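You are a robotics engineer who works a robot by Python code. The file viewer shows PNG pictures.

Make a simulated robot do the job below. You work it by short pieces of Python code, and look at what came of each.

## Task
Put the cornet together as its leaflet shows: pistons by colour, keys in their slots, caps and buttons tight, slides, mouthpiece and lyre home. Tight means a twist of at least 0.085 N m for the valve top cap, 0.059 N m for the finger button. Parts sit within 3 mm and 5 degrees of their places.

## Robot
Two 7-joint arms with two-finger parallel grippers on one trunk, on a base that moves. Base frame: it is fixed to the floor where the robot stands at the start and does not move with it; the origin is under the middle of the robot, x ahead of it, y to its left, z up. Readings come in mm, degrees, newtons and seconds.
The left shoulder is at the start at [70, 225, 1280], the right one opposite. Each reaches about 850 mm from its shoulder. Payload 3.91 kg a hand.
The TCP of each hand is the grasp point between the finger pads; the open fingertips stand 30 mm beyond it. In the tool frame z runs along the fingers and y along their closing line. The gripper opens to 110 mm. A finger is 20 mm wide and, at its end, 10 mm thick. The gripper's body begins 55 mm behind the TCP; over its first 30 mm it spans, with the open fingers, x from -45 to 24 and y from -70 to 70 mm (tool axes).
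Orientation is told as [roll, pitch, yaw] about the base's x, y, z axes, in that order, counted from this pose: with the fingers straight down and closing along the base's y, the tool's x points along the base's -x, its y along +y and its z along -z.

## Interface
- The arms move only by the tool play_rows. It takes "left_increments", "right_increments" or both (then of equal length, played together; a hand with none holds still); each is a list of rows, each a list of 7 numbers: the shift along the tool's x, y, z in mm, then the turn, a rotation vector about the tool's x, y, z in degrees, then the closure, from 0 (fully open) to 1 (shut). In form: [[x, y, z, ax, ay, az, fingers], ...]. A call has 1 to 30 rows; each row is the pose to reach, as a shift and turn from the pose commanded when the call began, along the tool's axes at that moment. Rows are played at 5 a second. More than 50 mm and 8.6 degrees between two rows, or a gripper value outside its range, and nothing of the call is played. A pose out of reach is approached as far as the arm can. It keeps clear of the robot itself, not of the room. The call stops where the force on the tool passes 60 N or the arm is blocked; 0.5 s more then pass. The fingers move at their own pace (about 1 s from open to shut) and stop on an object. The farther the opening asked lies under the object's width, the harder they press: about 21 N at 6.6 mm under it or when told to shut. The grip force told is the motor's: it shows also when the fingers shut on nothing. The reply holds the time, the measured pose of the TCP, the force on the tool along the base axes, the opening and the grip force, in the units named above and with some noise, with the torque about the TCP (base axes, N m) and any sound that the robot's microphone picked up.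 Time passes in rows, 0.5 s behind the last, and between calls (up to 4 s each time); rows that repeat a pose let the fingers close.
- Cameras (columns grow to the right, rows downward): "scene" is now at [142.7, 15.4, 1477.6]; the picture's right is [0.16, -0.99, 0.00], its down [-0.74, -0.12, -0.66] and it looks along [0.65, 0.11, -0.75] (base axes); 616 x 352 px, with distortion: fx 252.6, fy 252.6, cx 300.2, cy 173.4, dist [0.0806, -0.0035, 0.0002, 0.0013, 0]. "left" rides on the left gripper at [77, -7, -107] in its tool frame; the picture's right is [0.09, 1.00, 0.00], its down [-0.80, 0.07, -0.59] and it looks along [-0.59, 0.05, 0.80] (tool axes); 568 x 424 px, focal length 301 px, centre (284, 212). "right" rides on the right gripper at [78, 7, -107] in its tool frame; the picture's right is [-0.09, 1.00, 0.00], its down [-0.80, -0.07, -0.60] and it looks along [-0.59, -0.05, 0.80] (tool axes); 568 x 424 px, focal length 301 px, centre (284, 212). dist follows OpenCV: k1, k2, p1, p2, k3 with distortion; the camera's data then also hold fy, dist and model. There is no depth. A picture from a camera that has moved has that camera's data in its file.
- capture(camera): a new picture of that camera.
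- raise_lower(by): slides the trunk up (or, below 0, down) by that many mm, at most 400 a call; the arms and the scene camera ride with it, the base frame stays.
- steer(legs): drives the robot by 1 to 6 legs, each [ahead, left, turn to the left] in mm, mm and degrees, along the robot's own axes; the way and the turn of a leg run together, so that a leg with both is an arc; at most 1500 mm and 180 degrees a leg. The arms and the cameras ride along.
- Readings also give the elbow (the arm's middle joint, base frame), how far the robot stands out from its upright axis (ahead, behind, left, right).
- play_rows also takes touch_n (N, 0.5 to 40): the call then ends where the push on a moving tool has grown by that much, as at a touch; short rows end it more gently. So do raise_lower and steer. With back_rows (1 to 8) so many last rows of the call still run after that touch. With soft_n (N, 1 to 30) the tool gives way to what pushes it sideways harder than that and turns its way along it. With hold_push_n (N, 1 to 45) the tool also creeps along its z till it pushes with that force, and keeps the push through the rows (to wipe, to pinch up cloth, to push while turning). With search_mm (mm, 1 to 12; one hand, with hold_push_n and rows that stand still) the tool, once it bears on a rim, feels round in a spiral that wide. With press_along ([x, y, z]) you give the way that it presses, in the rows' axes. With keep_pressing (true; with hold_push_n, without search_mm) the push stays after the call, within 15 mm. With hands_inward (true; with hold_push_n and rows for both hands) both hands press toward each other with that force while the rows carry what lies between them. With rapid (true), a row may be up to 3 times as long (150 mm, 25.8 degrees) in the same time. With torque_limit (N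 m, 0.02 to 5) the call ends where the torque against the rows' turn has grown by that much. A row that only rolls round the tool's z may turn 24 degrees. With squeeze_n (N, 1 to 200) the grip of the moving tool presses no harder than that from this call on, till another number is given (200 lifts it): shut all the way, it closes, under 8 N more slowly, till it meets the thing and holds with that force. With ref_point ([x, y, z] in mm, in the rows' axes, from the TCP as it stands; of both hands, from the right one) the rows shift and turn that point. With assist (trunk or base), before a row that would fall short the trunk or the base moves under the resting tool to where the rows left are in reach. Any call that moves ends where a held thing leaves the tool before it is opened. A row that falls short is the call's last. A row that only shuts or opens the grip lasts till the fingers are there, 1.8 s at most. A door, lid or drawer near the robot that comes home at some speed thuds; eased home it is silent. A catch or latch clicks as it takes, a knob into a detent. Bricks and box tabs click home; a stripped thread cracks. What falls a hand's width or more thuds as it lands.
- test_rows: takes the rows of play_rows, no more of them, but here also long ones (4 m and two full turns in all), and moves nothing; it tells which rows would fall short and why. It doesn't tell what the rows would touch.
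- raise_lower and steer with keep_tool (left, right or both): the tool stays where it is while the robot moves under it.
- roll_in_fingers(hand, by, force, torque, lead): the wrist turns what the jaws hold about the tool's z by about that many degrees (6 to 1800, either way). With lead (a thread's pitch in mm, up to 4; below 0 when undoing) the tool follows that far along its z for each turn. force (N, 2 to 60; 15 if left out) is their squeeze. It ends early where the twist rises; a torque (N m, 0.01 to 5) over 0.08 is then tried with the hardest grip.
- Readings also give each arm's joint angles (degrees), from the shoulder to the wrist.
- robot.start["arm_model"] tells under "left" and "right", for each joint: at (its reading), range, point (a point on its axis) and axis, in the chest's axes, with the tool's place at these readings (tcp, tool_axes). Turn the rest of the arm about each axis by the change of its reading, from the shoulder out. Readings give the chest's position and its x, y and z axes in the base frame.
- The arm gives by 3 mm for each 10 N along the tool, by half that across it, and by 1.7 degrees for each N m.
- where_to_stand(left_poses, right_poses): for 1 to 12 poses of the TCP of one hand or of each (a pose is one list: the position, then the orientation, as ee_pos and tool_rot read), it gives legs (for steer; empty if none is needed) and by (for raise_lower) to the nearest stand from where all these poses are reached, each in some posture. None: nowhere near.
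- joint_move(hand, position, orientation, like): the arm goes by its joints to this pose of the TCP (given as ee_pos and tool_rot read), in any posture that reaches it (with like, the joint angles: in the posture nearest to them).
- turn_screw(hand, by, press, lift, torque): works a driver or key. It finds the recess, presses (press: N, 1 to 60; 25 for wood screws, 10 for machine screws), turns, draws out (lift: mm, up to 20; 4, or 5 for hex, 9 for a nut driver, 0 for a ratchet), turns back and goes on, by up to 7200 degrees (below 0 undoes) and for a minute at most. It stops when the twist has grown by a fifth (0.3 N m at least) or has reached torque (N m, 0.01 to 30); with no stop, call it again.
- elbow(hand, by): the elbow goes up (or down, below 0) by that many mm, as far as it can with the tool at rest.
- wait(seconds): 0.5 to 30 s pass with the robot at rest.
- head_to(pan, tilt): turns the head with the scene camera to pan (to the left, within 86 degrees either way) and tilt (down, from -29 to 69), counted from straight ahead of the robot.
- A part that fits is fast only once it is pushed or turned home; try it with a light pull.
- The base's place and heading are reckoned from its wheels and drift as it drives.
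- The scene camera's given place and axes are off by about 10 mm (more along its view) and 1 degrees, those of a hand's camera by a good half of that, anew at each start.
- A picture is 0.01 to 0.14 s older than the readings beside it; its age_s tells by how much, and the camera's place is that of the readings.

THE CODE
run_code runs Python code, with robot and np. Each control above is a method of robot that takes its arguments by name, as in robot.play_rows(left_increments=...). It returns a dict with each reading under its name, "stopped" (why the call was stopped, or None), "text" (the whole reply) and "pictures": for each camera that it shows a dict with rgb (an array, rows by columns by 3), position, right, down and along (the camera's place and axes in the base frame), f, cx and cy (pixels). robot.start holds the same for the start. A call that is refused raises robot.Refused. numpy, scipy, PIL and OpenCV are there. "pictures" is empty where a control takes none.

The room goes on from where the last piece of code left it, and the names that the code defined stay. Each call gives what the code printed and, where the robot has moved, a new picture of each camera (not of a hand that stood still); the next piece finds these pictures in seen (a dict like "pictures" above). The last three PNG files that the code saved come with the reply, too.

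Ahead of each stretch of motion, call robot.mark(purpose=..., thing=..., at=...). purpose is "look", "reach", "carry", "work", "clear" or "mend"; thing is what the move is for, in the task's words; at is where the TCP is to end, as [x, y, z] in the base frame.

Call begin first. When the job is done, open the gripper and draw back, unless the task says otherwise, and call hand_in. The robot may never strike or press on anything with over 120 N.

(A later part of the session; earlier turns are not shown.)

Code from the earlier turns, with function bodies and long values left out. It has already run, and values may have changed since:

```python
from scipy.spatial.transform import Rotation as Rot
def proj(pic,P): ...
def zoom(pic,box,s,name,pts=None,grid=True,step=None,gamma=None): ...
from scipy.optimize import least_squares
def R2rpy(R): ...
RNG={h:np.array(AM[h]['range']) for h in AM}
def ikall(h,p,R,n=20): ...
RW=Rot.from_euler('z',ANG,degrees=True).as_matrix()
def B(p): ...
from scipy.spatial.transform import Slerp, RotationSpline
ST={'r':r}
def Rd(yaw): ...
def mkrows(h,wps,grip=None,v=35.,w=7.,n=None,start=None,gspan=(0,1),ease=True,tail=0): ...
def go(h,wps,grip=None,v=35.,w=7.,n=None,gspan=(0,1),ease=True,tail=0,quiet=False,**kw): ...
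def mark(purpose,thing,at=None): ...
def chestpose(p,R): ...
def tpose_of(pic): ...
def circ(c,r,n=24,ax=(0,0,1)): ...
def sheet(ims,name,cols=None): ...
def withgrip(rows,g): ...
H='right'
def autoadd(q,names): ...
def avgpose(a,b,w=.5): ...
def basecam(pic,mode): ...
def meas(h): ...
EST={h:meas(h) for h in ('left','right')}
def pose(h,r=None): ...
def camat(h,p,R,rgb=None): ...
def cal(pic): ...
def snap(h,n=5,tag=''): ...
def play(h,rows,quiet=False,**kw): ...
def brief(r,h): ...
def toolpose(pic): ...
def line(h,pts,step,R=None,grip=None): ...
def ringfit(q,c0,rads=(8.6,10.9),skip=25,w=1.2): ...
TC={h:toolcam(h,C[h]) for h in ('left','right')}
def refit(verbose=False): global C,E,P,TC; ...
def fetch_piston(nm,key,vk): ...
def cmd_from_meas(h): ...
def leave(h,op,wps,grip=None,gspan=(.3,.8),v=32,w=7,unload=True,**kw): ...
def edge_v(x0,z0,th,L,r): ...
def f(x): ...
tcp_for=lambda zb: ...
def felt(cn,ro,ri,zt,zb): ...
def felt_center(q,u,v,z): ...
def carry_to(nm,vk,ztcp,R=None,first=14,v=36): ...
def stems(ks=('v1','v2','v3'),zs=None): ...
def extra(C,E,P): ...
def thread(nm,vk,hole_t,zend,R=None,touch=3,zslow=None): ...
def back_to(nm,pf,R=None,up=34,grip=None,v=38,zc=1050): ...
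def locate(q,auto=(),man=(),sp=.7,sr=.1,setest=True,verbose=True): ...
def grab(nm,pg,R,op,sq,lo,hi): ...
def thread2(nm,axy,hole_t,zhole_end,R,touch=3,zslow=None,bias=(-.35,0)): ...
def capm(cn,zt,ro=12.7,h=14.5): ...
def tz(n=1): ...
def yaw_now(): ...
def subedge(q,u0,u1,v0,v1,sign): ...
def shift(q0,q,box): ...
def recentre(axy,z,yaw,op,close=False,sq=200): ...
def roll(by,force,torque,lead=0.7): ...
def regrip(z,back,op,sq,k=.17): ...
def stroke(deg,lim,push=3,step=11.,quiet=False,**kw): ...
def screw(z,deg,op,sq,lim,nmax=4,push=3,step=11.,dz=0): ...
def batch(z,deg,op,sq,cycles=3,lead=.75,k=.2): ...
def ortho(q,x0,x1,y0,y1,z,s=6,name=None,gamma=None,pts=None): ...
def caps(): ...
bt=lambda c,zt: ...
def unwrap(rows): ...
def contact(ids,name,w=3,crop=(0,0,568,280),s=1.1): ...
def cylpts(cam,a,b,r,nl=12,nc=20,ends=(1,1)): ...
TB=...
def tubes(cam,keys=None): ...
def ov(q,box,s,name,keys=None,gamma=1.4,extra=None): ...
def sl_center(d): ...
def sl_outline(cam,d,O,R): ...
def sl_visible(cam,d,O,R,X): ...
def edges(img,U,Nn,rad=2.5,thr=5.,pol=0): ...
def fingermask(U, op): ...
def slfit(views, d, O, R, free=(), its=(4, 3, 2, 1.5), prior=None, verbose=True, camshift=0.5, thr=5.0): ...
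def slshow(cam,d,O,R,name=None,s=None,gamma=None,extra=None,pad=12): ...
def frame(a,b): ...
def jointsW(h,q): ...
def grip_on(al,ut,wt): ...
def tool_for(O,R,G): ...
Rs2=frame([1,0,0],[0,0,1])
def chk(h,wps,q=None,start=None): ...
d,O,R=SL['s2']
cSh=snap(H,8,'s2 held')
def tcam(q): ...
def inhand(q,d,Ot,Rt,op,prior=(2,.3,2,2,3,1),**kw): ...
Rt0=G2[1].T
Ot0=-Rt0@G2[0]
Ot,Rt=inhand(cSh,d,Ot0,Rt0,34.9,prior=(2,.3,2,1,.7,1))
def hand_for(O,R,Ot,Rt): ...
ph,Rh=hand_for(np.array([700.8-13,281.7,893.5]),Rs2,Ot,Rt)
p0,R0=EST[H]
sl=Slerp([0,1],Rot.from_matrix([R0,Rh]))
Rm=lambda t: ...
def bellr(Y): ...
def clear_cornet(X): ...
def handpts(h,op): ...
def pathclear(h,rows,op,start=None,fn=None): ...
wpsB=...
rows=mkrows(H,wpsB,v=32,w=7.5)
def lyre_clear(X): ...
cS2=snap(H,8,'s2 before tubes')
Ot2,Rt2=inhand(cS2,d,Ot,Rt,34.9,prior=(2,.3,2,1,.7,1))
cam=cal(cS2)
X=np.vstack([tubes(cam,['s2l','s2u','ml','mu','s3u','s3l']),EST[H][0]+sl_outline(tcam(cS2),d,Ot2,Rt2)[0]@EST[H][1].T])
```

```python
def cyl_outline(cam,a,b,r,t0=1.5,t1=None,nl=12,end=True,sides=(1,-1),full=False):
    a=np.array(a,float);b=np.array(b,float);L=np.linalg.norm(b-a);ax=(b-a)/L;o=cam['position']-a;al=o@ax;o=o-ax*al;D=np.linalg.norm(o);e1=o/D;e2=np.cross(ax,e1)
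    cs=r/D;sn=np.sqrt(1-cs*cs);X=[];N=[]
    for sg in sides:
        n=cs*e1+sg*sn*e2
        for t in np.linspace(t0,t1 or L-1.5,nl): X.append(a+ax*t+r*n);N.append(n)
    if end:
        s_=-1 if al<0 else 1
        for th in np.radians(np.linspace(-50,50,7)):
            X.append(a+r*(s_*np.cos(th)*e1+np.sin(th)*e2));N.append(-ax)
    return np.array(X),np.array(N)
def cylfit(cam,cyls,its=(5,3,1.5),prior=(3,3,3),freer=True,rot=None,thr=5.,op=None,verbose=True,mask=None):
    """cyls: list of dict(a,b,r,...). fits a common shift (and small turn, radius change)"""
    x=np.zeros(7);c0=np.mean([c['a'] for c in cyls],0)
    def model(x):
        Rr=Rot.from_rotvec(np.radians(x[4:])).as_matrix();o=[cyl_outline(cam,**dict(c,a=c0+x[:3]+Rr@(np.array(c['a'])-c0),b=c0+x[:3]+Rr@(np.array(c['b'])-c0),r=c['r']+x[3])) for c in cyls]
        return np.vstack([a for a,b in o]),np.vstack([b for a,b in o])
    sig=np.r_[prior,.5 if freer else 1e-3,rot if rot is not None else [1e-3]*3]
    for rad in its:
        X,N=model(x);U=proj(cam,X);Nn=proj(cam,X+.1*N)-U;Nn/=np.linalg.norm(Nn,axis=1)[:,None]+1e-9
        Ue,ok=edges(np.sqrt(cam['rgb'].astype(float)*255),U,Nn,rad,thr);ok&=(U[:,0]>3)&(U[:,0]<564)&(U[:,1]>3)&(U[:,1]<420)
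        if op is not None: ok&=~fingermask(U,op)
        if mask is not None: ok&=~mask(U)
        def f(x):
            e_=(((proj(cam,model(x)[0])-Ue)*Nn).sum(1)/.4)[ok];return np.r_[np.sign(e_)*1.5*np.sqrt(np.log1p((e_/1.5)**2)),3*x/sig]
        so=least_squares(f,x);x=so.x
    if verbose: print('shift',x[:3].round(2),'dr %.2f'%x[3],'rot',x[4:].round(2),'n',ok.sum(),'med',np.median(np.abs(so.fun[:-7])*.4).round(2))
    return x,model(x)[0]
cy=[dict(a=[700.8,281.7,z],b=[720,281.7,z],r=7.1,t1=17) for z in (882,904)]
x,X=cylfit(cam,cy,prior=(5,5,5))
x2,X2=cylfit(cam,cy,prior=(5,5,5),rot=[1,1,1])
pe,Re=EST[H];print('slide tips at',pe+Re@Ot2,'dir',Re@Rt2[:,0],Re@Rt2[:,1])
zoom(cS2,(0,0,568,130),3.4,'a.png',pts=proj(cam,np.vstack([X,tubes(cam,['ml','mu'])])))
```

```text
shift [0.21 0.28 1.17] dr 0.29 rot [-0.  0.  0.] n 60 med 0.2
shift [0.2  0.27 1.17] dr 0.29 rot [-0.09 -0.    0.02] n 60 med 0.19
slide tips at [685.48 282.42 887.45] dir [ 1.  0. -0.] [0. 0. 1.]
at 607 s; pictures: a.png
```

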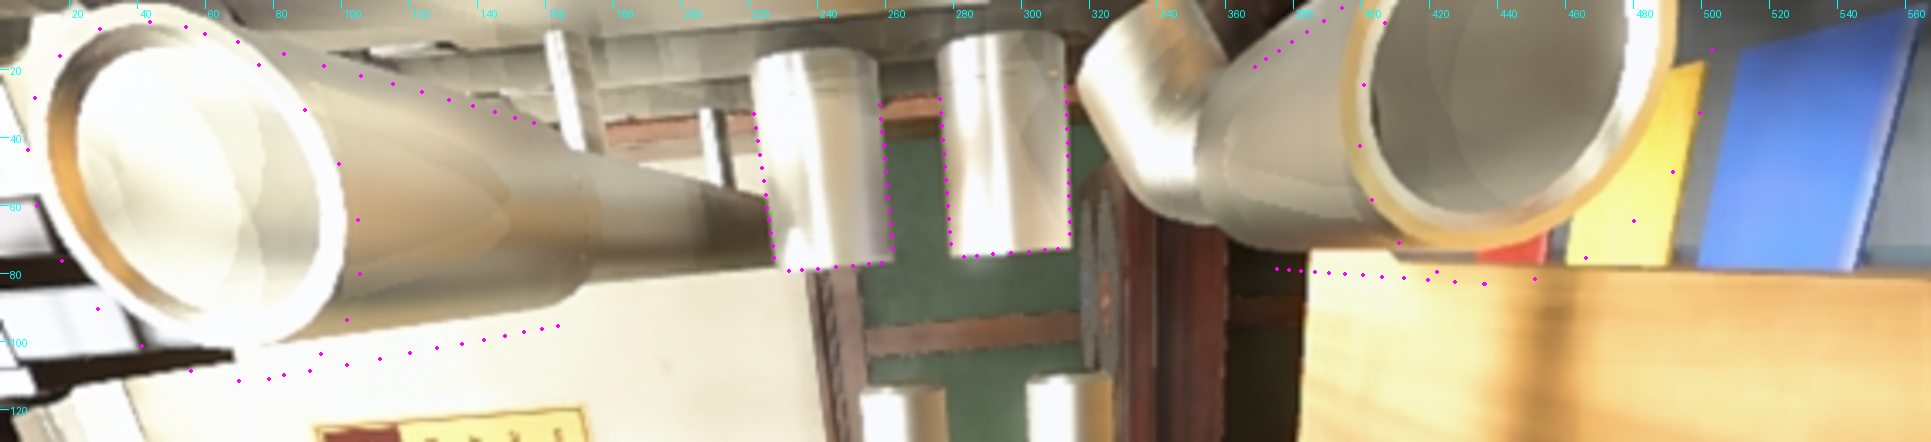

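```python
mouth2=np.array([700.8,281.7,893.])+x[:3]
ph,Rh=hand_for(mouth2-[3,0,0],Rs2,Ot2,Rt2)
mark('carry','second valve slide',ph)
r=go(H,[(EST[H][0]+(ph-EST[H][0])*[.5,.8,.85],Rh),(ph,Rh)],n=4,ease=False)
cS3=snap(H,8,'s2 at mouths')
Ot3,Rt3=inhand(cS3,d,Ot2,Rt2,34.9,prior=(2,.3,2,1,.7,1))
cam=cal(cS3);cy=[dict(a=mouth2+[0,0,s],b=mouth2+[20,0,s],r=7.39,t1=17) for s in (-11,11)]
x,X=cylfit(cam,cy,prior=(3,3,3),freer=False,its=(3,2,1.5))
pe,Re=EST[H];tips=pe+Re@Ot3;print('tips',tips,'mouth',mouth2+x[:3],'dir',Re@Rt3[:,0],Re@Rt3[:,1])
zoom(cS3,(215,30,370,210),7,'z.png',pts=np.vstack([proj(cam,X),proj(TC[H],sl_outline(tcam(cS3),d,Ot3,Rt3)[0])]))
```

```text
right t=608.0 p=[663.2 255.5 894.4] (meas-pred [ 1.  -0.7  1. ]) rpy=[-89.9   0.2 168.1] F=[-0.4  0.2  0.1] T=[0.024, -0.035, -0.02] open=34.3 gf=20.5 q=[  40   36 -101   94   20   24  -46]
O [29.55  0.22 32.91] a [0.978, 0.001, 0.209] b [0.001, -1.0, -0.002] {'S': 22.0, 'Li': 16.0, 'Lo': 8.0, 'ri': 5.62, 'ro': 7.08, 'rb': 6.38} n [50] med 0.31 sh [[0.0, 0.0, -0.0]]
shift [-0.78  0.02 -0.76] dr 0.00 rot [-0. -0.  0.] n 62 med 0.19
tips [698.92 281.58 894.23] mouth [700.23 282.01 893.41] dir [1. 0. 0.] [-0.  0.  1.]
at 608 s; pictures: scene, right, z.png
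```

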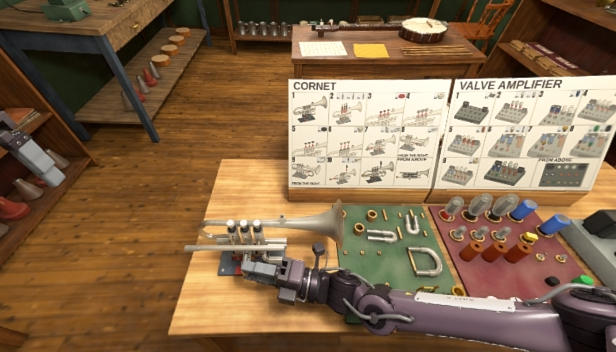

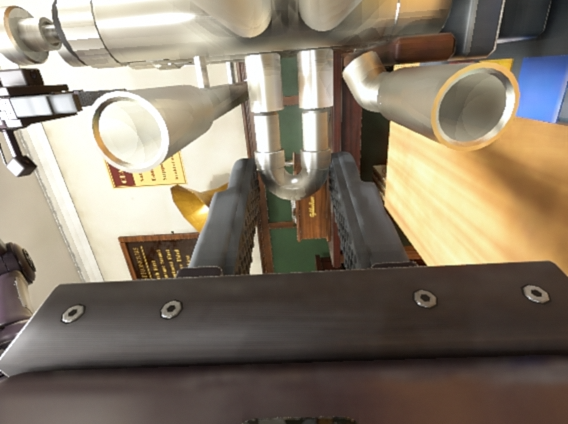

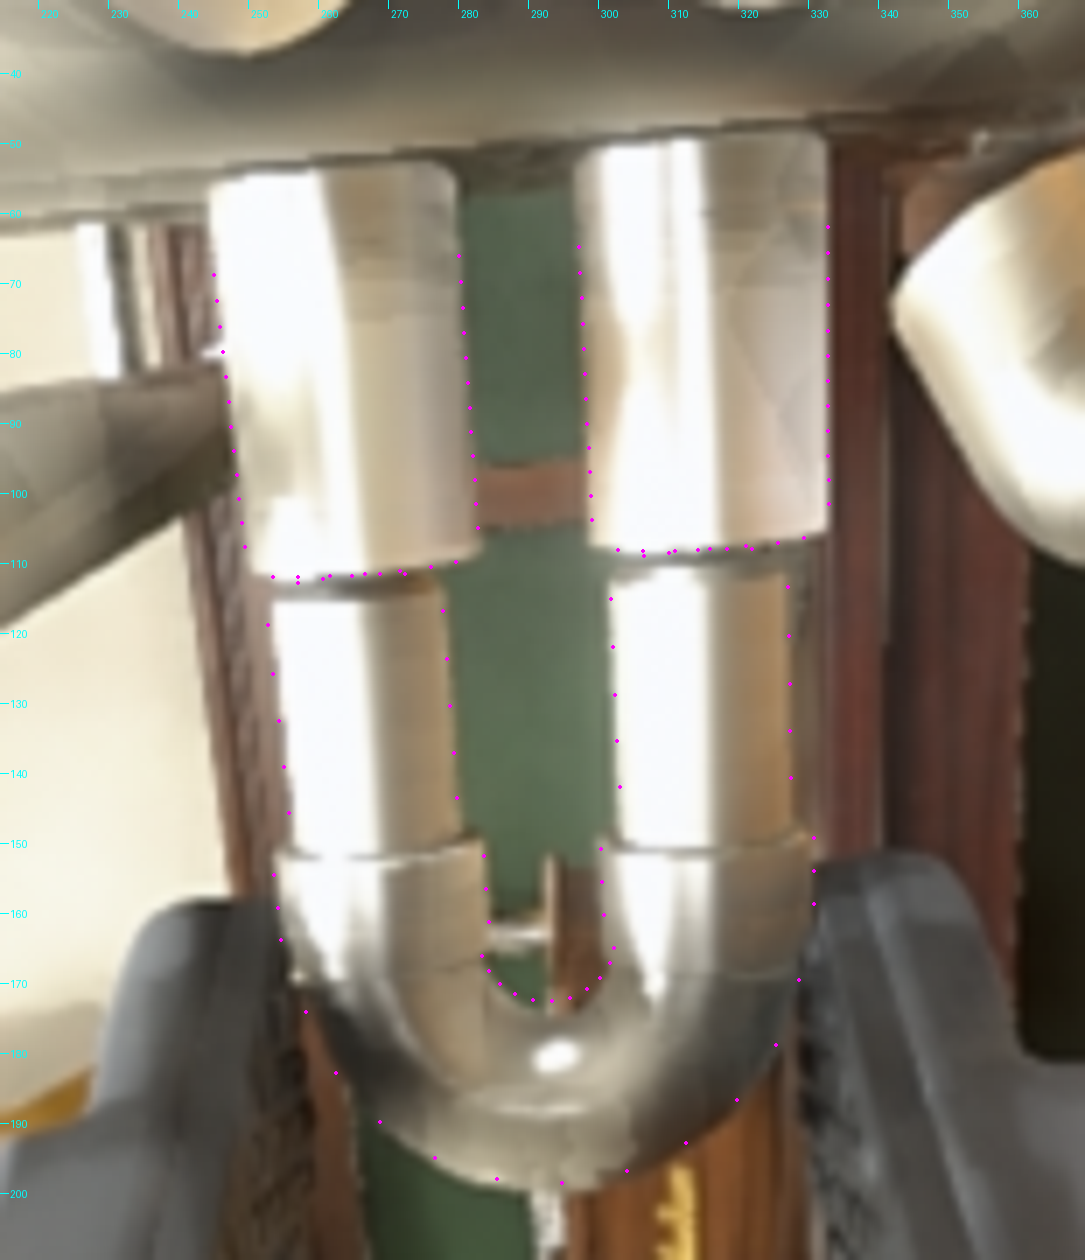

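```python
cS4=snap(H,10,'s2 at mouths')
for q_ in (cSh,cS2,cS3,cS4):
    best=None
    for a0 in (-12,0,12):
        Ri=Rt2@Rot.from_rotvec([np.radians(a0),0,0]).as_matrix()
        o_,r_=inhand(q_,d,Ot2,Ri,34.5,prior=(3,2,3,30,3,3),verbose=False)
        print(q_['tag'],a0,(Rt2.T@(o_-Ot2)).round(2),np.degrees(Rot.from_matrix(Rt2.T@r_).as_rotvec()).round(1))
ims=[zoom(q_,(240,95,345,210),6,None) for q_ in (cSh,cS2,cS4)]
sheet(ims,'z.png',3)
```

```text
s2 held -12 [-0.61  0.06 -0.3 ] [ 4.5 -0.9  0.8]
s2 held 0 [-0.6   0.06 -0.27] [ 4.8 -0.9  0.8]
s2 held 12 [-0.57  0.05 -0.17] [ 5.5 -0.9  0.9]
s2 before tubes -12 [ 0.07 -0.12  0.02] [ 3.3  0.5 -0.3]
s2 before tubes 0 [ 0.07 -0.14  0.03] [ 4.4  0.5 -0.3]
s2 before tubes 12 [ 0.08 -0.15  0.06] [ 4.9  0.5 -0.3]
s2 at mouths -12 [ 0.75 -0.11  1.23] [-10.7   1.7   0. ]
s2 at mouths 0 [ 0.75 -0.12  1.18] [-10.6   1.6  -0. ]
s2 at mouths 12 [ 0.88 -0.41  0.63] [ 8.6  1.6 -0.3]
s2 at mouths -12 [ 0.75 -0.12  1.22] [-10.7   1.6  -0. ]
s2 at mouths 0 [ 0.74 -0.13  1.18] [-10.6   1.6  -0.1]
s2 at mouths 12 [ 0.89 -0.41  0.64] [ 8.6  1.6 -0.3]
at 608 s; pictures: z.png
```

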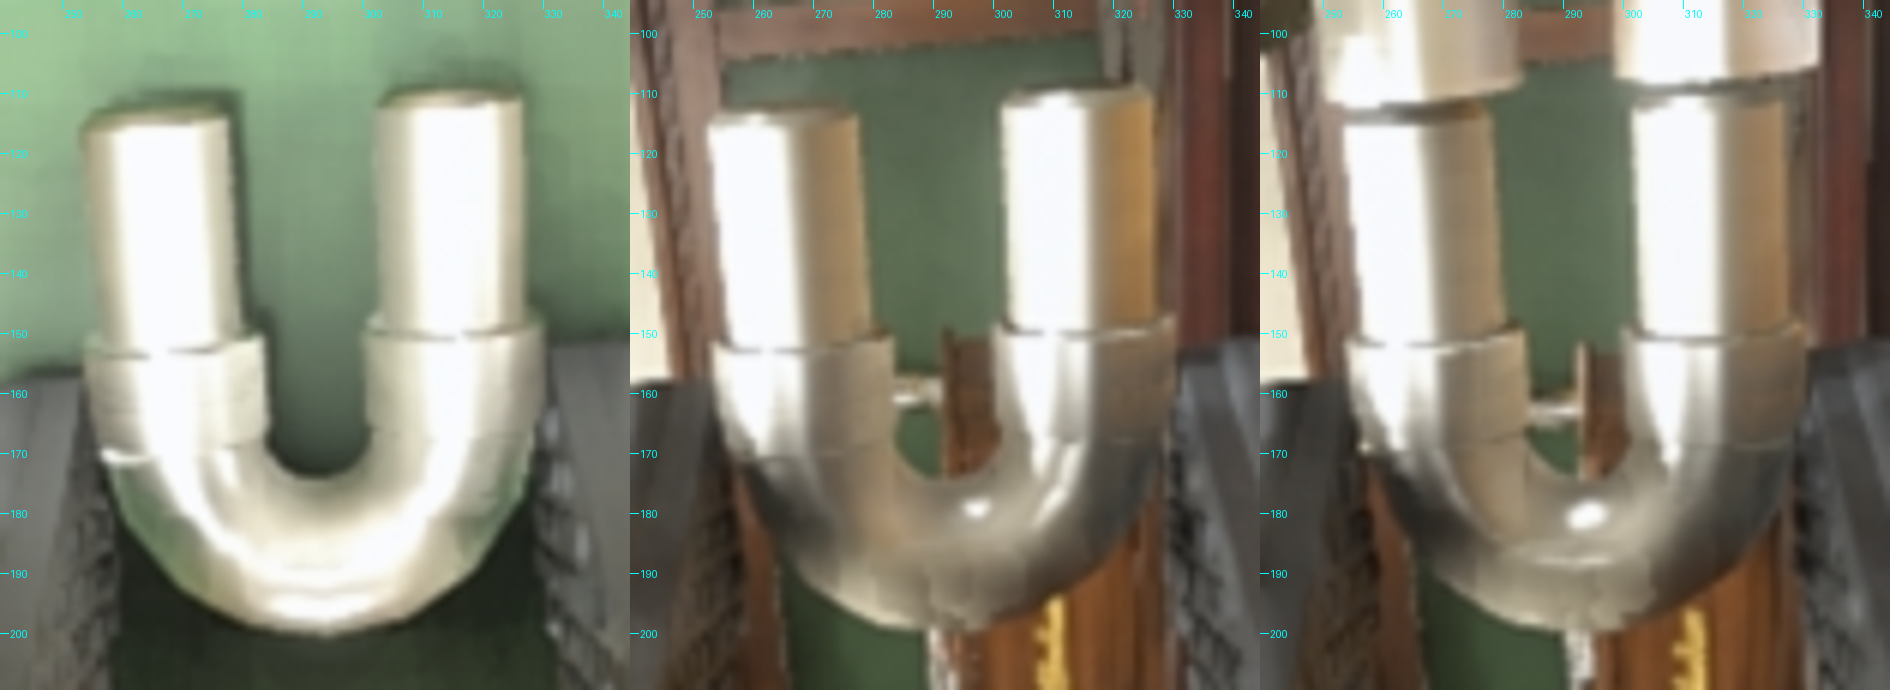

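```python
sN=snap('scene',8,'s2 at mouths scene');cs_=cal(sN)
J=jointsW(H,np.array(ST['r']['right_joint angles']));print(J.round())
pe,Re=EST[H]
pts=[pe+Re@[x_,0,z_] for z_ in (-55,-105,-135,-160,-190,-220) for x_ in (-45,-35,0,35,45)]+[J[4]+[dx,0,0] for dx in (-50,-40,0,40,50)]
zoom(sN,(225,235,420,352),9,'z.png',pts=proj(cs_,np.array(pts)),gamma=.6)
```

```text
[[ 362.   12. 1277.]
 [ 362.  -58. 1277.]
 [ 408. -111. 1222.]
 [ 522. -220. 1081.]
 [ 588.    6.  920.]
 [ 623.   68.  897.]
 [ 634.  122.  897.]
 [ 661.  254.  897.]]
at 608 s; pictures: z.png
```

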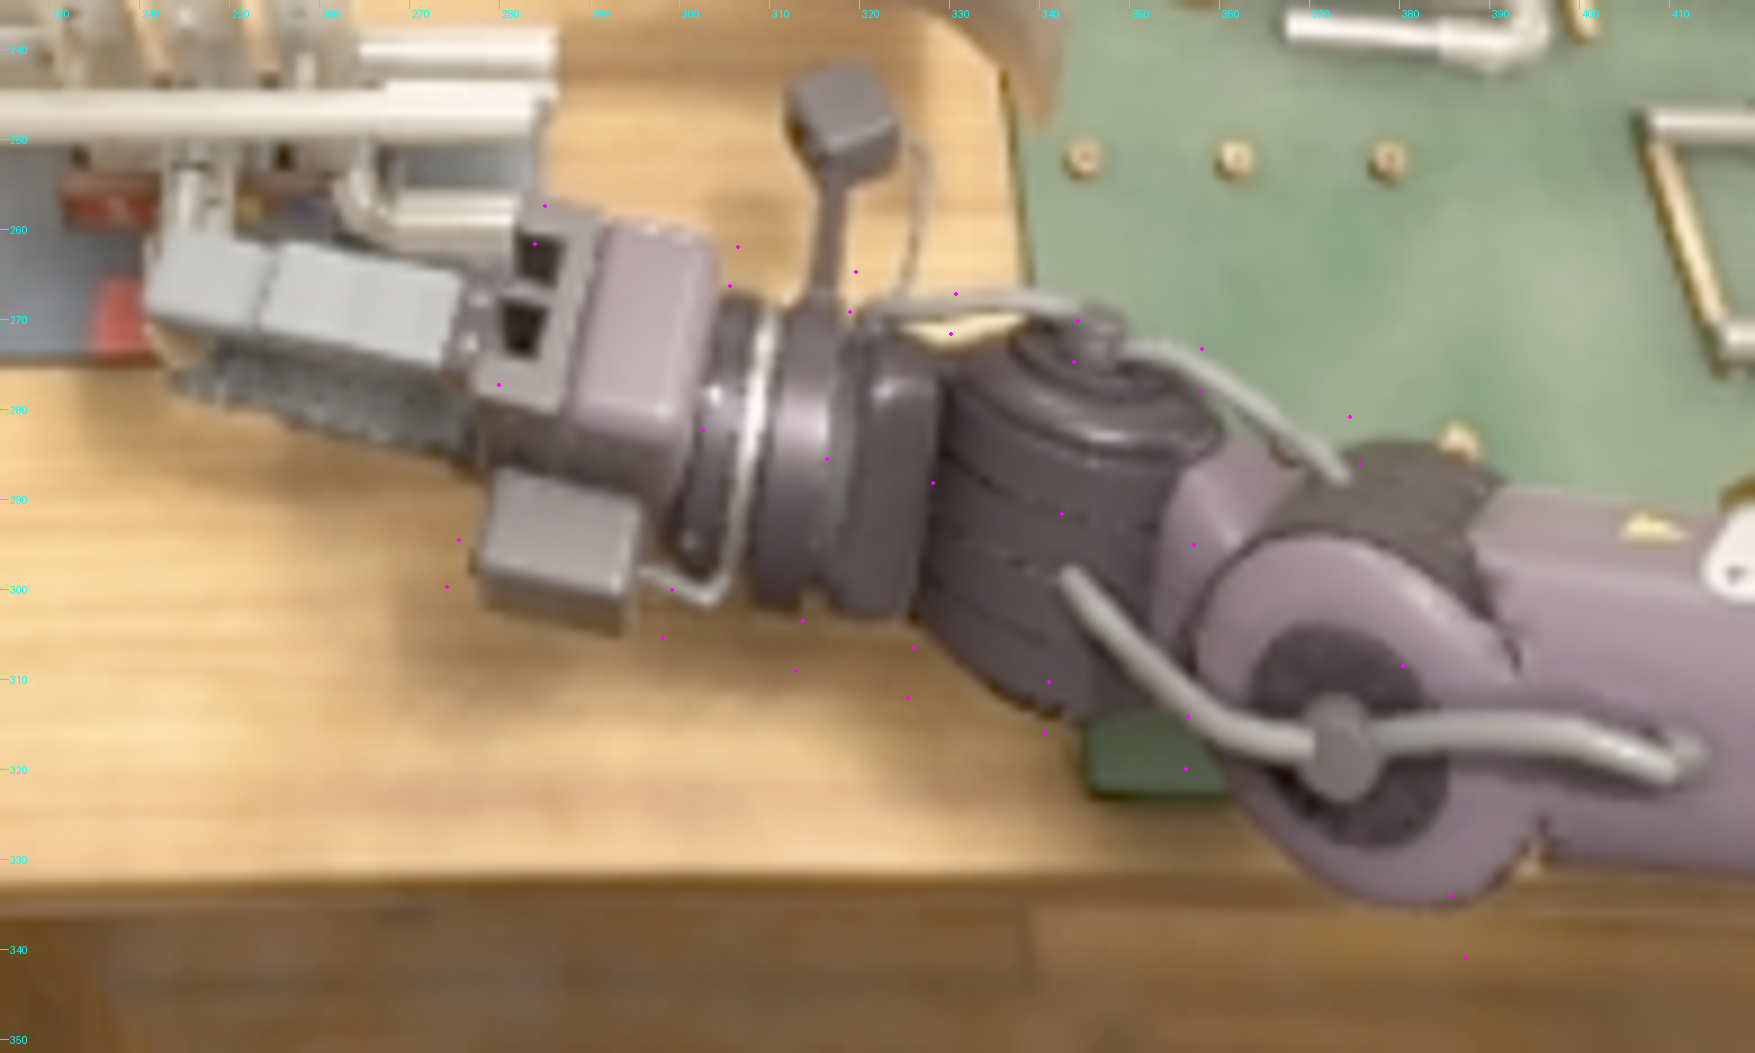

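```python
mark('mend','second valve slide',EST[H][0]-[5,0,0])
r=go(H,[(EST[H][0]-[5,0,0],EST[H][1])],n=2,ease=False)
cS5=snap(H,10,'s2 backed')
for a0 in (-12,0,12):
    Ri=Rt2@Rot.from_rotvec([np.radians(a0),0,0]).as_matrix()
    o_,r_=inhand(cS5,d,Ot2,Ri,34.5,prior=(3,2,3,30,3,3),verbose=False)
    print(a0,(Rt2.T@(o_-Ot2)).round(2),np.degrees(Rot.from_matrix(Rt2.T@r_).as_rotvec()).round(1))
ims=[zoom(q_,(240,85,345,210),6,None) for q_ in (cS2,cS4,cS5)]
sheet(ims,'z.png',3)
```

```text
right t=609.0 p=[658.3 255.4 894.5] (meas-pred [ 0.3 -0.3  0.2]) rpy=[-89.9   0.1 168.1] F=[-0.5 -0.6  0.9] T=[0.028, -0.015, 0.01] open=34.3 gf=21.2 q=[  41   36 -102   95   22   24  -46]
-12 [-0.62 -0.15 -1.17] [ 2.  -0.4  0.7]
0 [-0.63 -0.17 -1.15] [ 3.4 -0.5  0.7]
12 [-0.62 -0.18 -1.11] [ 3.5 -0.5  0.6]
at 609 s; pictures: scene, right, z.png
```

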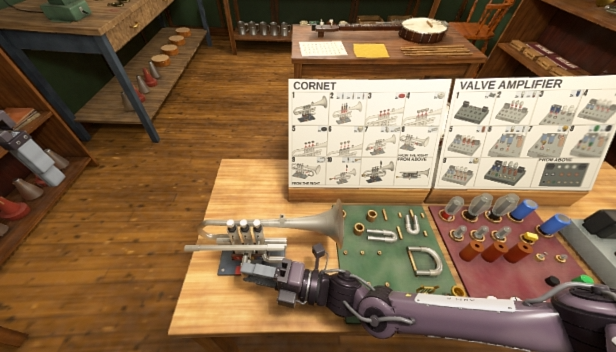

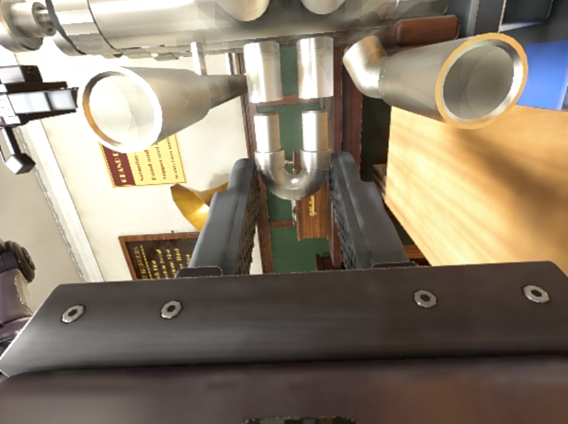

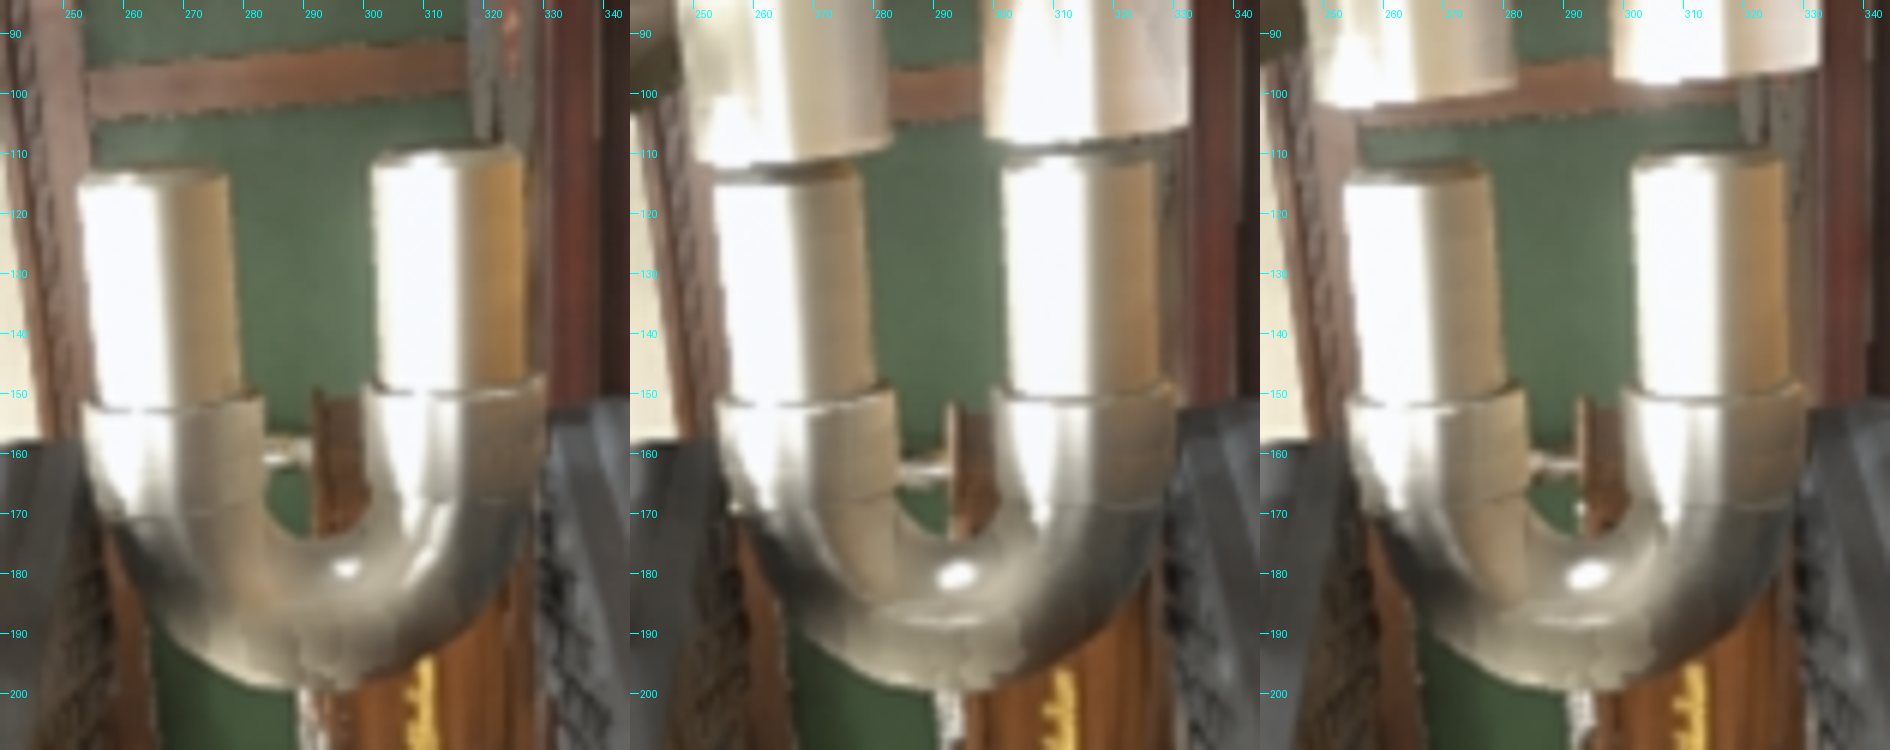

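```python
print(RNG['left'].round().tolist())
def Rzx(z,x):
    z=np.array(z,float);z/=np.linalg.norm(z);x=np.array(x,float);x-=z*(x@z);x/=np.linalg.norm(x);return np.c_[x,np.cross(z,x),z]
def sols(h,p,R,n=40,show=8):
    out=ikall(h,*chestpose(np.array(p,float),R),n=n);res=[]
    for q,e in out:
        m=np.minimum(q-RNG[h][:,0],RNG[h][:,1]-q).min();res.append((m,q))
    res.sort(key=lambda a:-a[0]);print(np.round(p),len(res))
    for m,q in res[:show]: print('   margin %.0f'%m,q.round().astype(int).tolist(),jointsW(h,q)[3:6].round().astype(int).tolist())
    return [q for m,q in res]
for be in (0,20):
    b_=np.radians(be);print('beta',be);sols('left',[650,282,894],Rzx([np.cos(b_),0,-np.sin(b_)],[0,0,1]))
sols('left',[732,420,894],Rzx([0,-1,0],[0,0,1]));
sols('left',[732,420,900],Rzx([0,-1,-.35],[0,0,1]));
```

```text
[[-66.0, 170.0], [-23.0, 147.0], [-147.0, 147.0], [2.0, 144.0], [-84.0, 84.0], [-115.0, 115.0], [-172.0, 172.0]]
beta 0
[650 282 894] 21
   margin 9 [-15, 31, -67, 105, 72, 9, -163] [[301, 528, 1017], [386, 279, 905], [460, 282, 894]]
   margin 9 [-50, -12, -11, 111, -2, 28, 163] [[151, 325, 1074], [394, 292, 927], [460, 282, 894]]
   margin 6 [-22, 28, -58, 106, 65, 13, -166] [[272, 516, 1019], [387, 278, 910], [460, 282, 894]]
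   margin 6 [-9, 32, -75, 103, 78, 5, -161] [[329, 535, 1016], [385, 280, 900], [460, 282, 894]]
   margin 5 [-8, 33, -75, 103, 79, 4, -161] [[330, 535, 1016], [385, 280, 899], [460, 282, 894]]
   margin 4 [-51, -19, -5, 111, -12, 27, 158] [[155, 292, 1084], [393, 295, 926], [460, 282, 894]]
   margin 4 [-26, 25, -52, 107, 59, 16, -168] [[251, 504, 1022], [388, 278, 914], [460, 282, 894]]
   margin 4 [-51, -19, -5, 111, -13, 27, 158] [[155, 291, 1084], [393, 295, 926], [460, 282, 894]]
beta 20
[650 282 894] 19
   margin 6 [73, 22, -138, 121, -45, -109, -1] [[631, 488, 1182], [519, 284, 1017], [471, 282, 959]]
   margin 4 [1, 39, -84, 117, 80, -23, -167] [[368, 563, 1031], [397, 288, 956], [471, 282, 959]]
   margin 4 [1, 39, -84, 117, 80, -23, -167] [[369, 563, 1031], [397, 288, 956], [471, 282, 959]]
   margin 4 [1, 39, -84, 117, 80, -23, -167] [[369, 563, 1031], [397, 288, 956], [471, 282, 959]]
   margin 4 [1, 39, -84, 117, 80, -23, -167] [[370, 563, 1031], [397, 289, 956], [471, 282, 959]]
   margin 3 [1, 39, -84, 117, 81, -23, -167] [[370, 563, 1031], [397, 288, 956], [471, 282, 959]]
   margin 3 [1, 39, -84, 117, 81, -23, -167] [[370, 563, 1031], [397, 289, 956], [471, 282, 959]]
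   margin 3 [1, 39, -85, 117, 81, -23, -167] [[371, 563, 1031], [397, 289, 955], [471, 282, 959]]
[732 420 894] 16
   margin 32 [43, 55, -99, 60, 44, 83, -100] [[490, 625, 1138], [659, 619, 907], [732, 610, 894]]
   margin 29 [44, 59, -88, 66, -9, 83, -143] [[483, 636, 1153], [688, 620, 954], [732, 610, 894]]
   margin 21 [41, 51, -98, 54, 63, 84, -83] [[495, 610, 1120], [658, 617, 885], [732, 610, 894]]
   margin 19 [40, 50, -97, 52, 65, 85, -80] [[496, 607, 1116], [658, 617, 882], [732, 610, 894]]
   margin 11 [50, 47, -86, 48, -73, 87, 160] [[530, 598, 1138], [757, 614, 964], [732, 610, 894]]
   margin 10 [50, 47, -87, 48, -74, 88, 159] [[532, 596, 1138], [759, 613, 964], [732, 610, 894]]
   margin 8 [44, 57, -83, 63, -34, 83, -164] [[491, 630, 1148], [711, 619, 965], [732, 610, 894]]
   margin 8 [51, 46, -88, 46, -76, 89, 157] [[536, 593, 1138], [762, 611, 963], [732, 610, 894]]
[732 420 900] 17
   margin 29 [68, 66, -112, 81, -13, 63, -143] [[488, 658, 1219], [692, 613, 1025], [732, 599, 963]]
   margin 23 [75, 65, -124, 81, -1, 64, -135] [[496, 656, 1230], [685, 615, 1019], [732, 599, 963]]
   margin 21 [61, 67, -101, 80, -24, 63, -151] [[481, 658, 1208], [700, 613, 1029], [732, 599, 963]]
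   margin 20 [61, 67, -100, 80, -25, 63, -152] [[481, 658, 1207], [700, 613, 1029], [732, 599, 963]]
   margin 18 [78, 64, -129, 81, 6, 64, -131] [[501, 654, 1234], [681, 616, 1015], [732, 599, 963]]
   margin 12 [53, 66, -87, 78, -37, 61, -160] [[476, 656, 1193], [709, 613, 1033], [732, 599, 963]]
   margin 5 [83, 61, -142, 80, 24, 63, -118] [[518, 646, 1243], [673, 621, 1004], [732, 599, 963]]
   margin 3 [84, 60, -144, 80, 27, 62, -116] [[521, 644, 1244], [673, 622, 1002], [732, 599, 963]]
at 609 s; pictures: none, as the robot has not moved
```

```python
pe,Re=EST[H]
for be in (15,30,45):
  for xs in (1,):
    b_=np.radians(be);print('beta',be)
    Rf=Rzx([np.cos(b_),0,-np.sin(b_)],[0,0,xs]);sl=Slerp([0,1],Rot.from_matrix([Re,Rf]))
    tip=np.array([645,282,894]);pt=tip-30*Rf[:,2]
    chk(H,[(pe-[45,25,-10],sl(.3).as_matrix()),(pt-30*Rf[:,2],Rf),(pt,Rf),(pt+[55,0,0],Rf)])
print('left')
chk('left',[([680,420,1120],Rd(0)),([662,282,1000],Rd(0)),([662,282,908],Rd(0))]);
sols('left',[662,282,908],Rd(0),show=5);
```

```text
beta 15
[613. 230. 904.] [-71.  22. 157.] q [  39.   43. -109.  117.   30.  -13.  -77.] err 0.0 worst 0.0
       [[502, -252, 1093], [493, 5, 970], [522, 74, 961]]
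[587. 282. 910.] [  0.  75. 180.] q [ -11.   -6.  -83.   80.   81.    2. -169.] err 36.5 worst 36.5
       [[307, -9, 986], [330, 273, 942], [404, 276, 926]]
[616. 282. 902.] [  0.  75. 180.] q [  -6.   -6.  -84.   79.   81.   -5. -169.] err 29.4 worst 35.7
       [[336, -10, 982], [360, 271, 934], [434, 275, 925]]
[671. 282. 902.] [  0.  75. 180.] q [   5.   -5.  -86.   78.   81.  -17. -169.] err 18.9 worst 28.4
       [[391, -11, 982], [416, 269, 931], [491, 275, 936]]
beta 30
[613. 230. 904.] [-69.  18. 160.] q [  42.   45. -109.  118.   23.  -14.  -71.] err 0.0 worst 0.0
       [[510, -257, 1105], [510, 1, 982], [533, 72, 971]]
[593. 282. 924.] [  0.  60. 180.] q [   1.    2.  -92.   96.   81.  -27. -169.] err 59.8 worst 59.8
       [[370, -52, 977], [362, 233, 974], [436, 247, 976]]
[619. 282. 909.] [  0.  60. 180.] q [   6.    1.  -91.   93.   81.  -33. -169.] err 47.2 worst 58.3
       [[395, -46, 978], [390, 239, 965], [463, 253, 973]]
[674. 282. 909.] [  0.  60. 180.] q [  17.   -0.  -92.   89.   81.  -46. -169.] err 31.5 worst 45.6
       [[450, -38, 990], [450, 247, 966], [520, 260, 988]]
beta 45
[613. 230. 904.] [-66.  14. 163.] q [  46.   45. -108.  119.   17.  -14.  -64.] err 0.0 worst 0.0
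       [[519, -260, 1116], [528, -2, 994], [545, 69, 978]]
[603. 282. 936.] [  0.  45. 180.] q [  49.    3. -106.  110.   12. -106.  -85.] err 0.0 worst 0.1
       [[587, -57, 1077], [488, 210, 1060], [468, 282, 1071]]
[624. 282. 915.] [  0.  45. 180.] q [  49.    4. -106.  106.   12. -101.  -86.] err 0.0 worst 0.0
       [[585, -64, 1074], [504, 209, 1043], [489, 282, 1050]]
[679. 282. 915.] [  0.  45. 180.] q [ 47.   7. -99. 102.  10. -95. -92.] err 0.1 worst 0.1
       [[580, -75, 1070], [547, 207, 1043], [544, 282, 1050]]
left
[ 680  420 1120] [0. 0. 0.] q [-21. 136.  28. 127. -62.  32. 155.] err 0.0 worst 0.0
       [[458, 593, 1478], [644, 403, 1373], [680, 420, 1310]]
[ 662  282 1000] [0. 0. 0.] q [-63. 144.  57. 123. -62.  11. 169.] err 23.0 worst 23.0
       [[593, 553, 1382], [663, 302, 1264], [675, 300, 1190]]
[662 282 908] [0. 0. 0.] q [-63. 144.  38. 126. -41.  -1. 169.] err 45.1 worst 45.1
       [[593, 556, 1377], [649, 346, 1192], [650, 335, 1117]]
[662 282 908] 7
   margin 5 [80, 37, -100, 115, -79, -14, 167] [[609, 557, 1229], [680, 286, 1171], [662, 282, 1098]]
   margin 5 [81, 37, -101, 115, -78, -13, 167] [[611, 556, 1235], [679, 286, 1171], [662, 282, 1098]]
   margin 5 [82, 37, -103, 115, -77, -13, 167] [[612, 555, 1239], [678, 286, 1171], [662, 282, 1098]]
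   margin 5 [83, 37, -103, 115, -76, -13, 167] [[612, 555, 1241], [678, 286, 1171], [662, 282, 1098]]
   margin 3 [78, 38, -97, 114, -81, -15, 166] [[607, 558, 1221], [681, 287, 1170], [662, 282, 1098]]
at 609 s; pictures: none, as the robot has not moved
```

```python
def basepose(p,R): return [float(x) for x in B(np.array(p,float))]+[float(x) for x in R2rpy(RW@R)]
print(basepose(*EST[H]),ST['r']['right_ee_pos'],ST['r']['right_tool_rot'])
for be in (0,12,20):
  for xs in (1,-1):
    b_=np.radians(be);Rf=Rzx([np.cos(b_),0,-np.sin(b_)],[0,0,xs])
    ps=[basepose(np.array([X_,282,894])-30*Rf[:,2],Rf) for X_ in (645,675,700)]
    print(be,xs,robot.where_to_stand(left_poses=ps)['text'].replace('\n',' | '))
```

```text
[604.8792463839136, 364.26120109664146, 894.4789252997609, -89.85019546116827, 0.13564754109316826, 177.9875059997035] [605.2, 363.3, 895.7] [-89.8, 0.0, 178.1]
code176:7: UserWarning: Gimbal lock detected. Setting third angle to zero since it is not possible to uniquely determine all angles.
  ps=[basepose(np.array([X_,282,894])-30*Rf[:,2],Rf) for X_ in (645,675,700)]
0 1 legs: [] | by: 0.0
0 -1 legs: [] | by: 0.0
12 1 legs: [] | by: 0.0
12 -1 legs: [] | by: 0.0
20 1 legs: [] | by: 0.0
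20 -1 legs: [] | by: 0.0
at 609 s; pictures: scene
```

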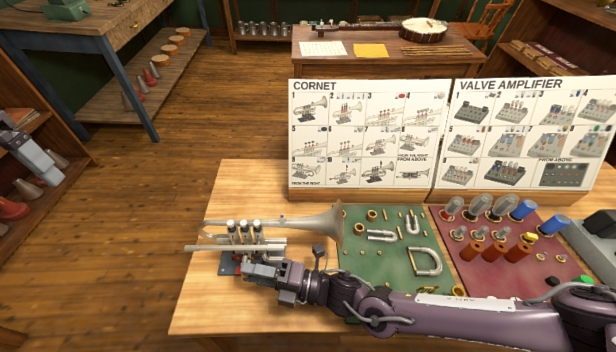

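```python
cupA=np.array([813.3,-7.5,833.])
Rcup=frame([0,1,0],[-1,0,0])
Ot5=Ot2+Rt2@[-.4,-.15,-1.2]
pc,Rc_=hand_for(cupA+[0,21.5,7.1],Rcup,Ot5,Rt2);print(pc,R2rpy(Rc_))
p0,R0=EST[H];sl=Slerp([0,1],Rot.from_matrix([R0,Rc_]));Rm=lambda t:sl(t).as_matrix()
wpsC=[(p0+[-28,-4,1],R0),([598,212,910],Rm(.03)),([598,100,942],Rm(.32)),([668,-8,950],Rm(.75)),([780,-16,935],Rm(.98)),(pc+[0,0,17],Rc_)]
rows=mkrows(H,wpsC,v=32,w=7.5);print(len(rows))
pathclear(H,rows[:-1],35);pathclear(H,rows,35,fn=lyre_clear)
pathclear(H,mkrows(H,[(pc-[0,0,8],Rc_)],start=(pc+[0,0,17],Rc_),n=3),35,start=(pc+[0,0,17],Rc_))
t_=robot.test_rows(right_increments=rows)['text'];print(t_)
```

```text
[813.14 -20.67 867.62] [  0.17  11.99 -89.76]
25
{'body': (27.6, 0), 'motor': (54.6, 0), 'cam': (18.3, 6), 'wrist': (36.8, 0), 'fing': (31.1, 0)}
{'body': (60.5, 11), 'motor': (59.5, 14), 'cam': (123.8, 7), 'wrist': (39.5, 6), 'fing': (86.2, 14)}
{'body': (74.6, 2), 'motor': (94.0, 2), 'cam': (13.9, 2), 'wrist': (62.9, 2), 'fing': (18.1, 2)}
every row is in reach
at 609 s; pictures: scene
```

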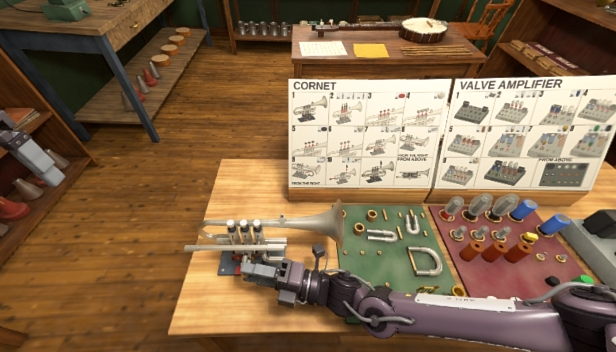

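```python
mark('mend','second valve slide',pc+[0,0,17])
r=play(H,rows)
cC=snap(H,8,'s2 over cup')
cam=cal(cC)
zoom(cC,(230,85,360,215),8,'z.png',pts=proj(cam,np.vstack([circ(cupA,13.7),circ(cupA,10)])),step=5)
```

```text
right t=615.0 p=[813.3 -21.1 885.2] (meas-pred [ 0.3 -0.7  1.1]) rpy=[  0.2  12.  -89.8] F=[ 1.2 -0.2 -0.5] T=[0.01, -0.002, -0.03] open=33.9 gf=21.2 q=[  94   39 -121   87  -52   12 -130]
at 615 s; pictures: scene, right, z.png
```

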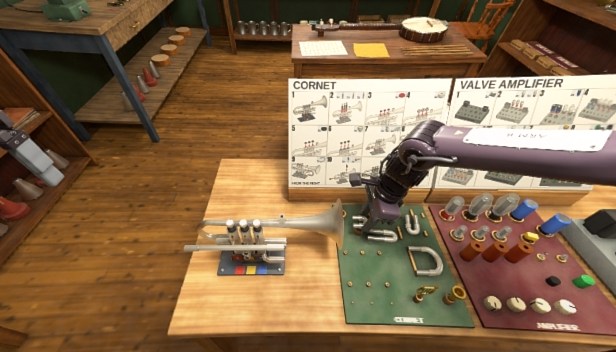

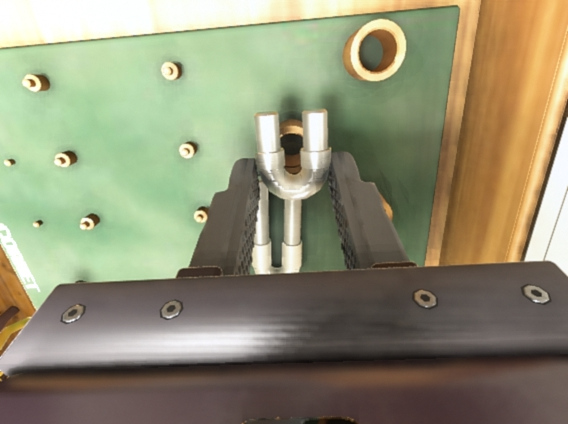

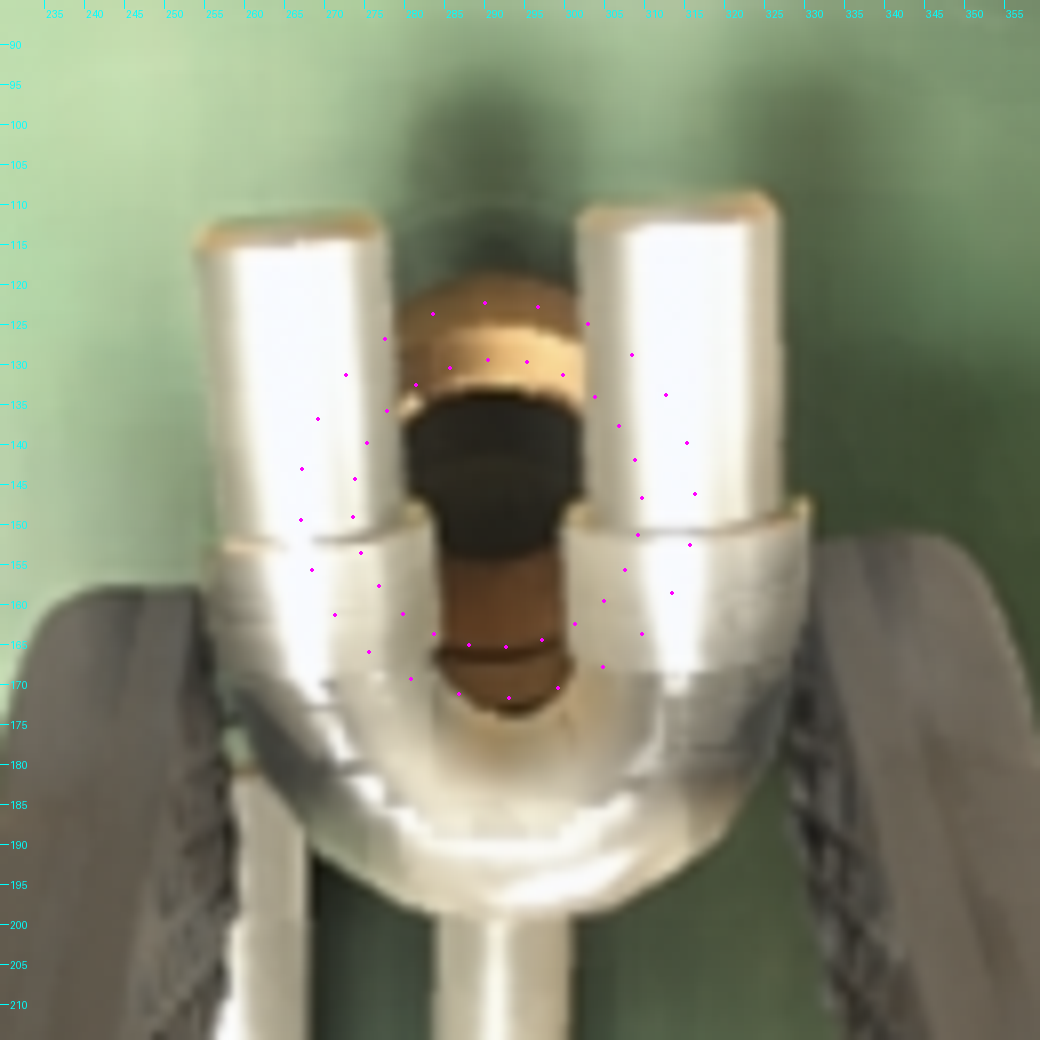

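```python
pc2=pc+[0.4,-1.3,0]
mark('mend','second valve slide',pc2-[0,0,5.5])
rows=line(H,[pc2+[0,0,7],pc2+[0,0,0]],[4,1.8],R=Rc_)
r=play(H,rows,touch_n=2.5)
print(EST[H][0]-pc2)
q1=snap(H,5,'s2 on cup')
zoom(q1,(230,85,360,215),6,'a.png',step=5)
```

```text
right t=617.1 p=[814.7 -21.5 870.4] (meas-pred [1.2 0.5 2.8]) rpy=[  0.1  12.1 -89.9] F=[-0.7  1.2 -0.6] T=[-0.043, -0.013, -0.01] open=33.9 gf=21.2 q=[  92   38 -122   85  -50   12 -131]
    stopped in row 7 (right hand): the force on the tool changed by as much as was asked; the commanded pose now lies on the row's line, as far along as the tool got
   STOPPED: stopped in row 7 (right hand): the force on the tool changed by as much as was asked; the commanded pose now lies on the row's line, as far along as the tool got
[1.18 0.49 2.76]
at 617 s; pictures: scene, right, a.png
```

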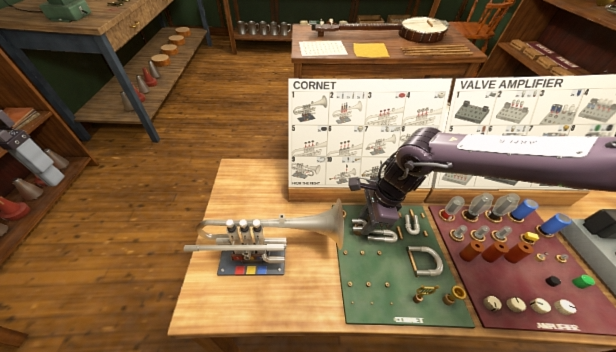

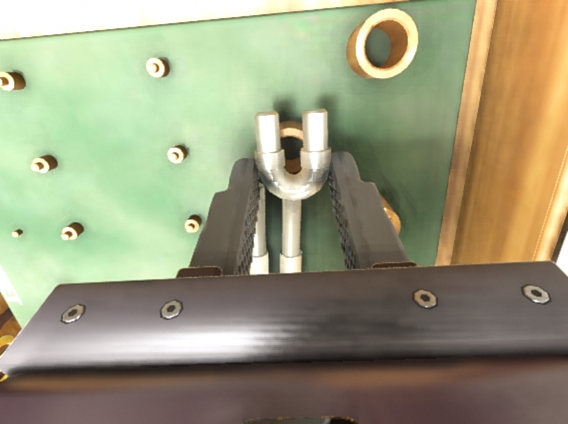

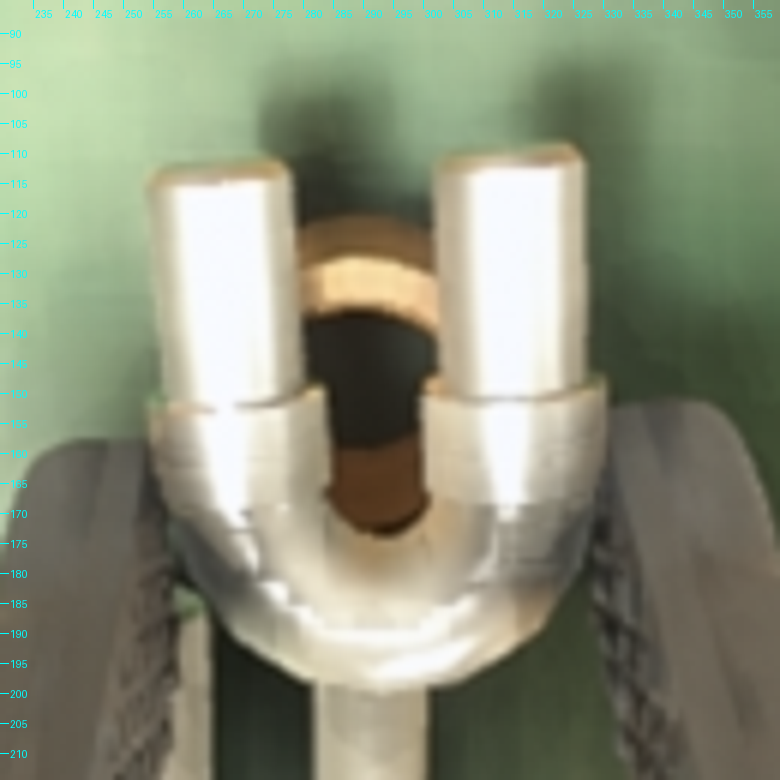

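```python
p0,R0=EST[H]
dz=R0.T@np.array([-0.5,0,-9.5])
rows=[[0,0,0,0,0,0,1.]]*2+[[float(x) for x in dz*k/6]+[0,0,0,1.] for k in range(1,7)]
r=play(H,rows,squeeze_n=4)
q1=snap(H,8,'s2 pressed on cup')
sheet([zoom(q_,(235,90,355,225),6,None,step=5) for q_ in (cSh,q1)],'z.png')
```

```text
right t=618.9 p=[814.  -21.4 861.2] (meas-pred [-1.1  0.3  1.4]) rpy=[  0.1  12.1 -89.9] F=[-0.1 -1.3  3. ] T=[0.066, 0.029, 0.02] open=34.7 gf=4.5 q=[  91   38 -122   84  -50   12 -131]
at 619 s; pictures: scene, right, z.png
```

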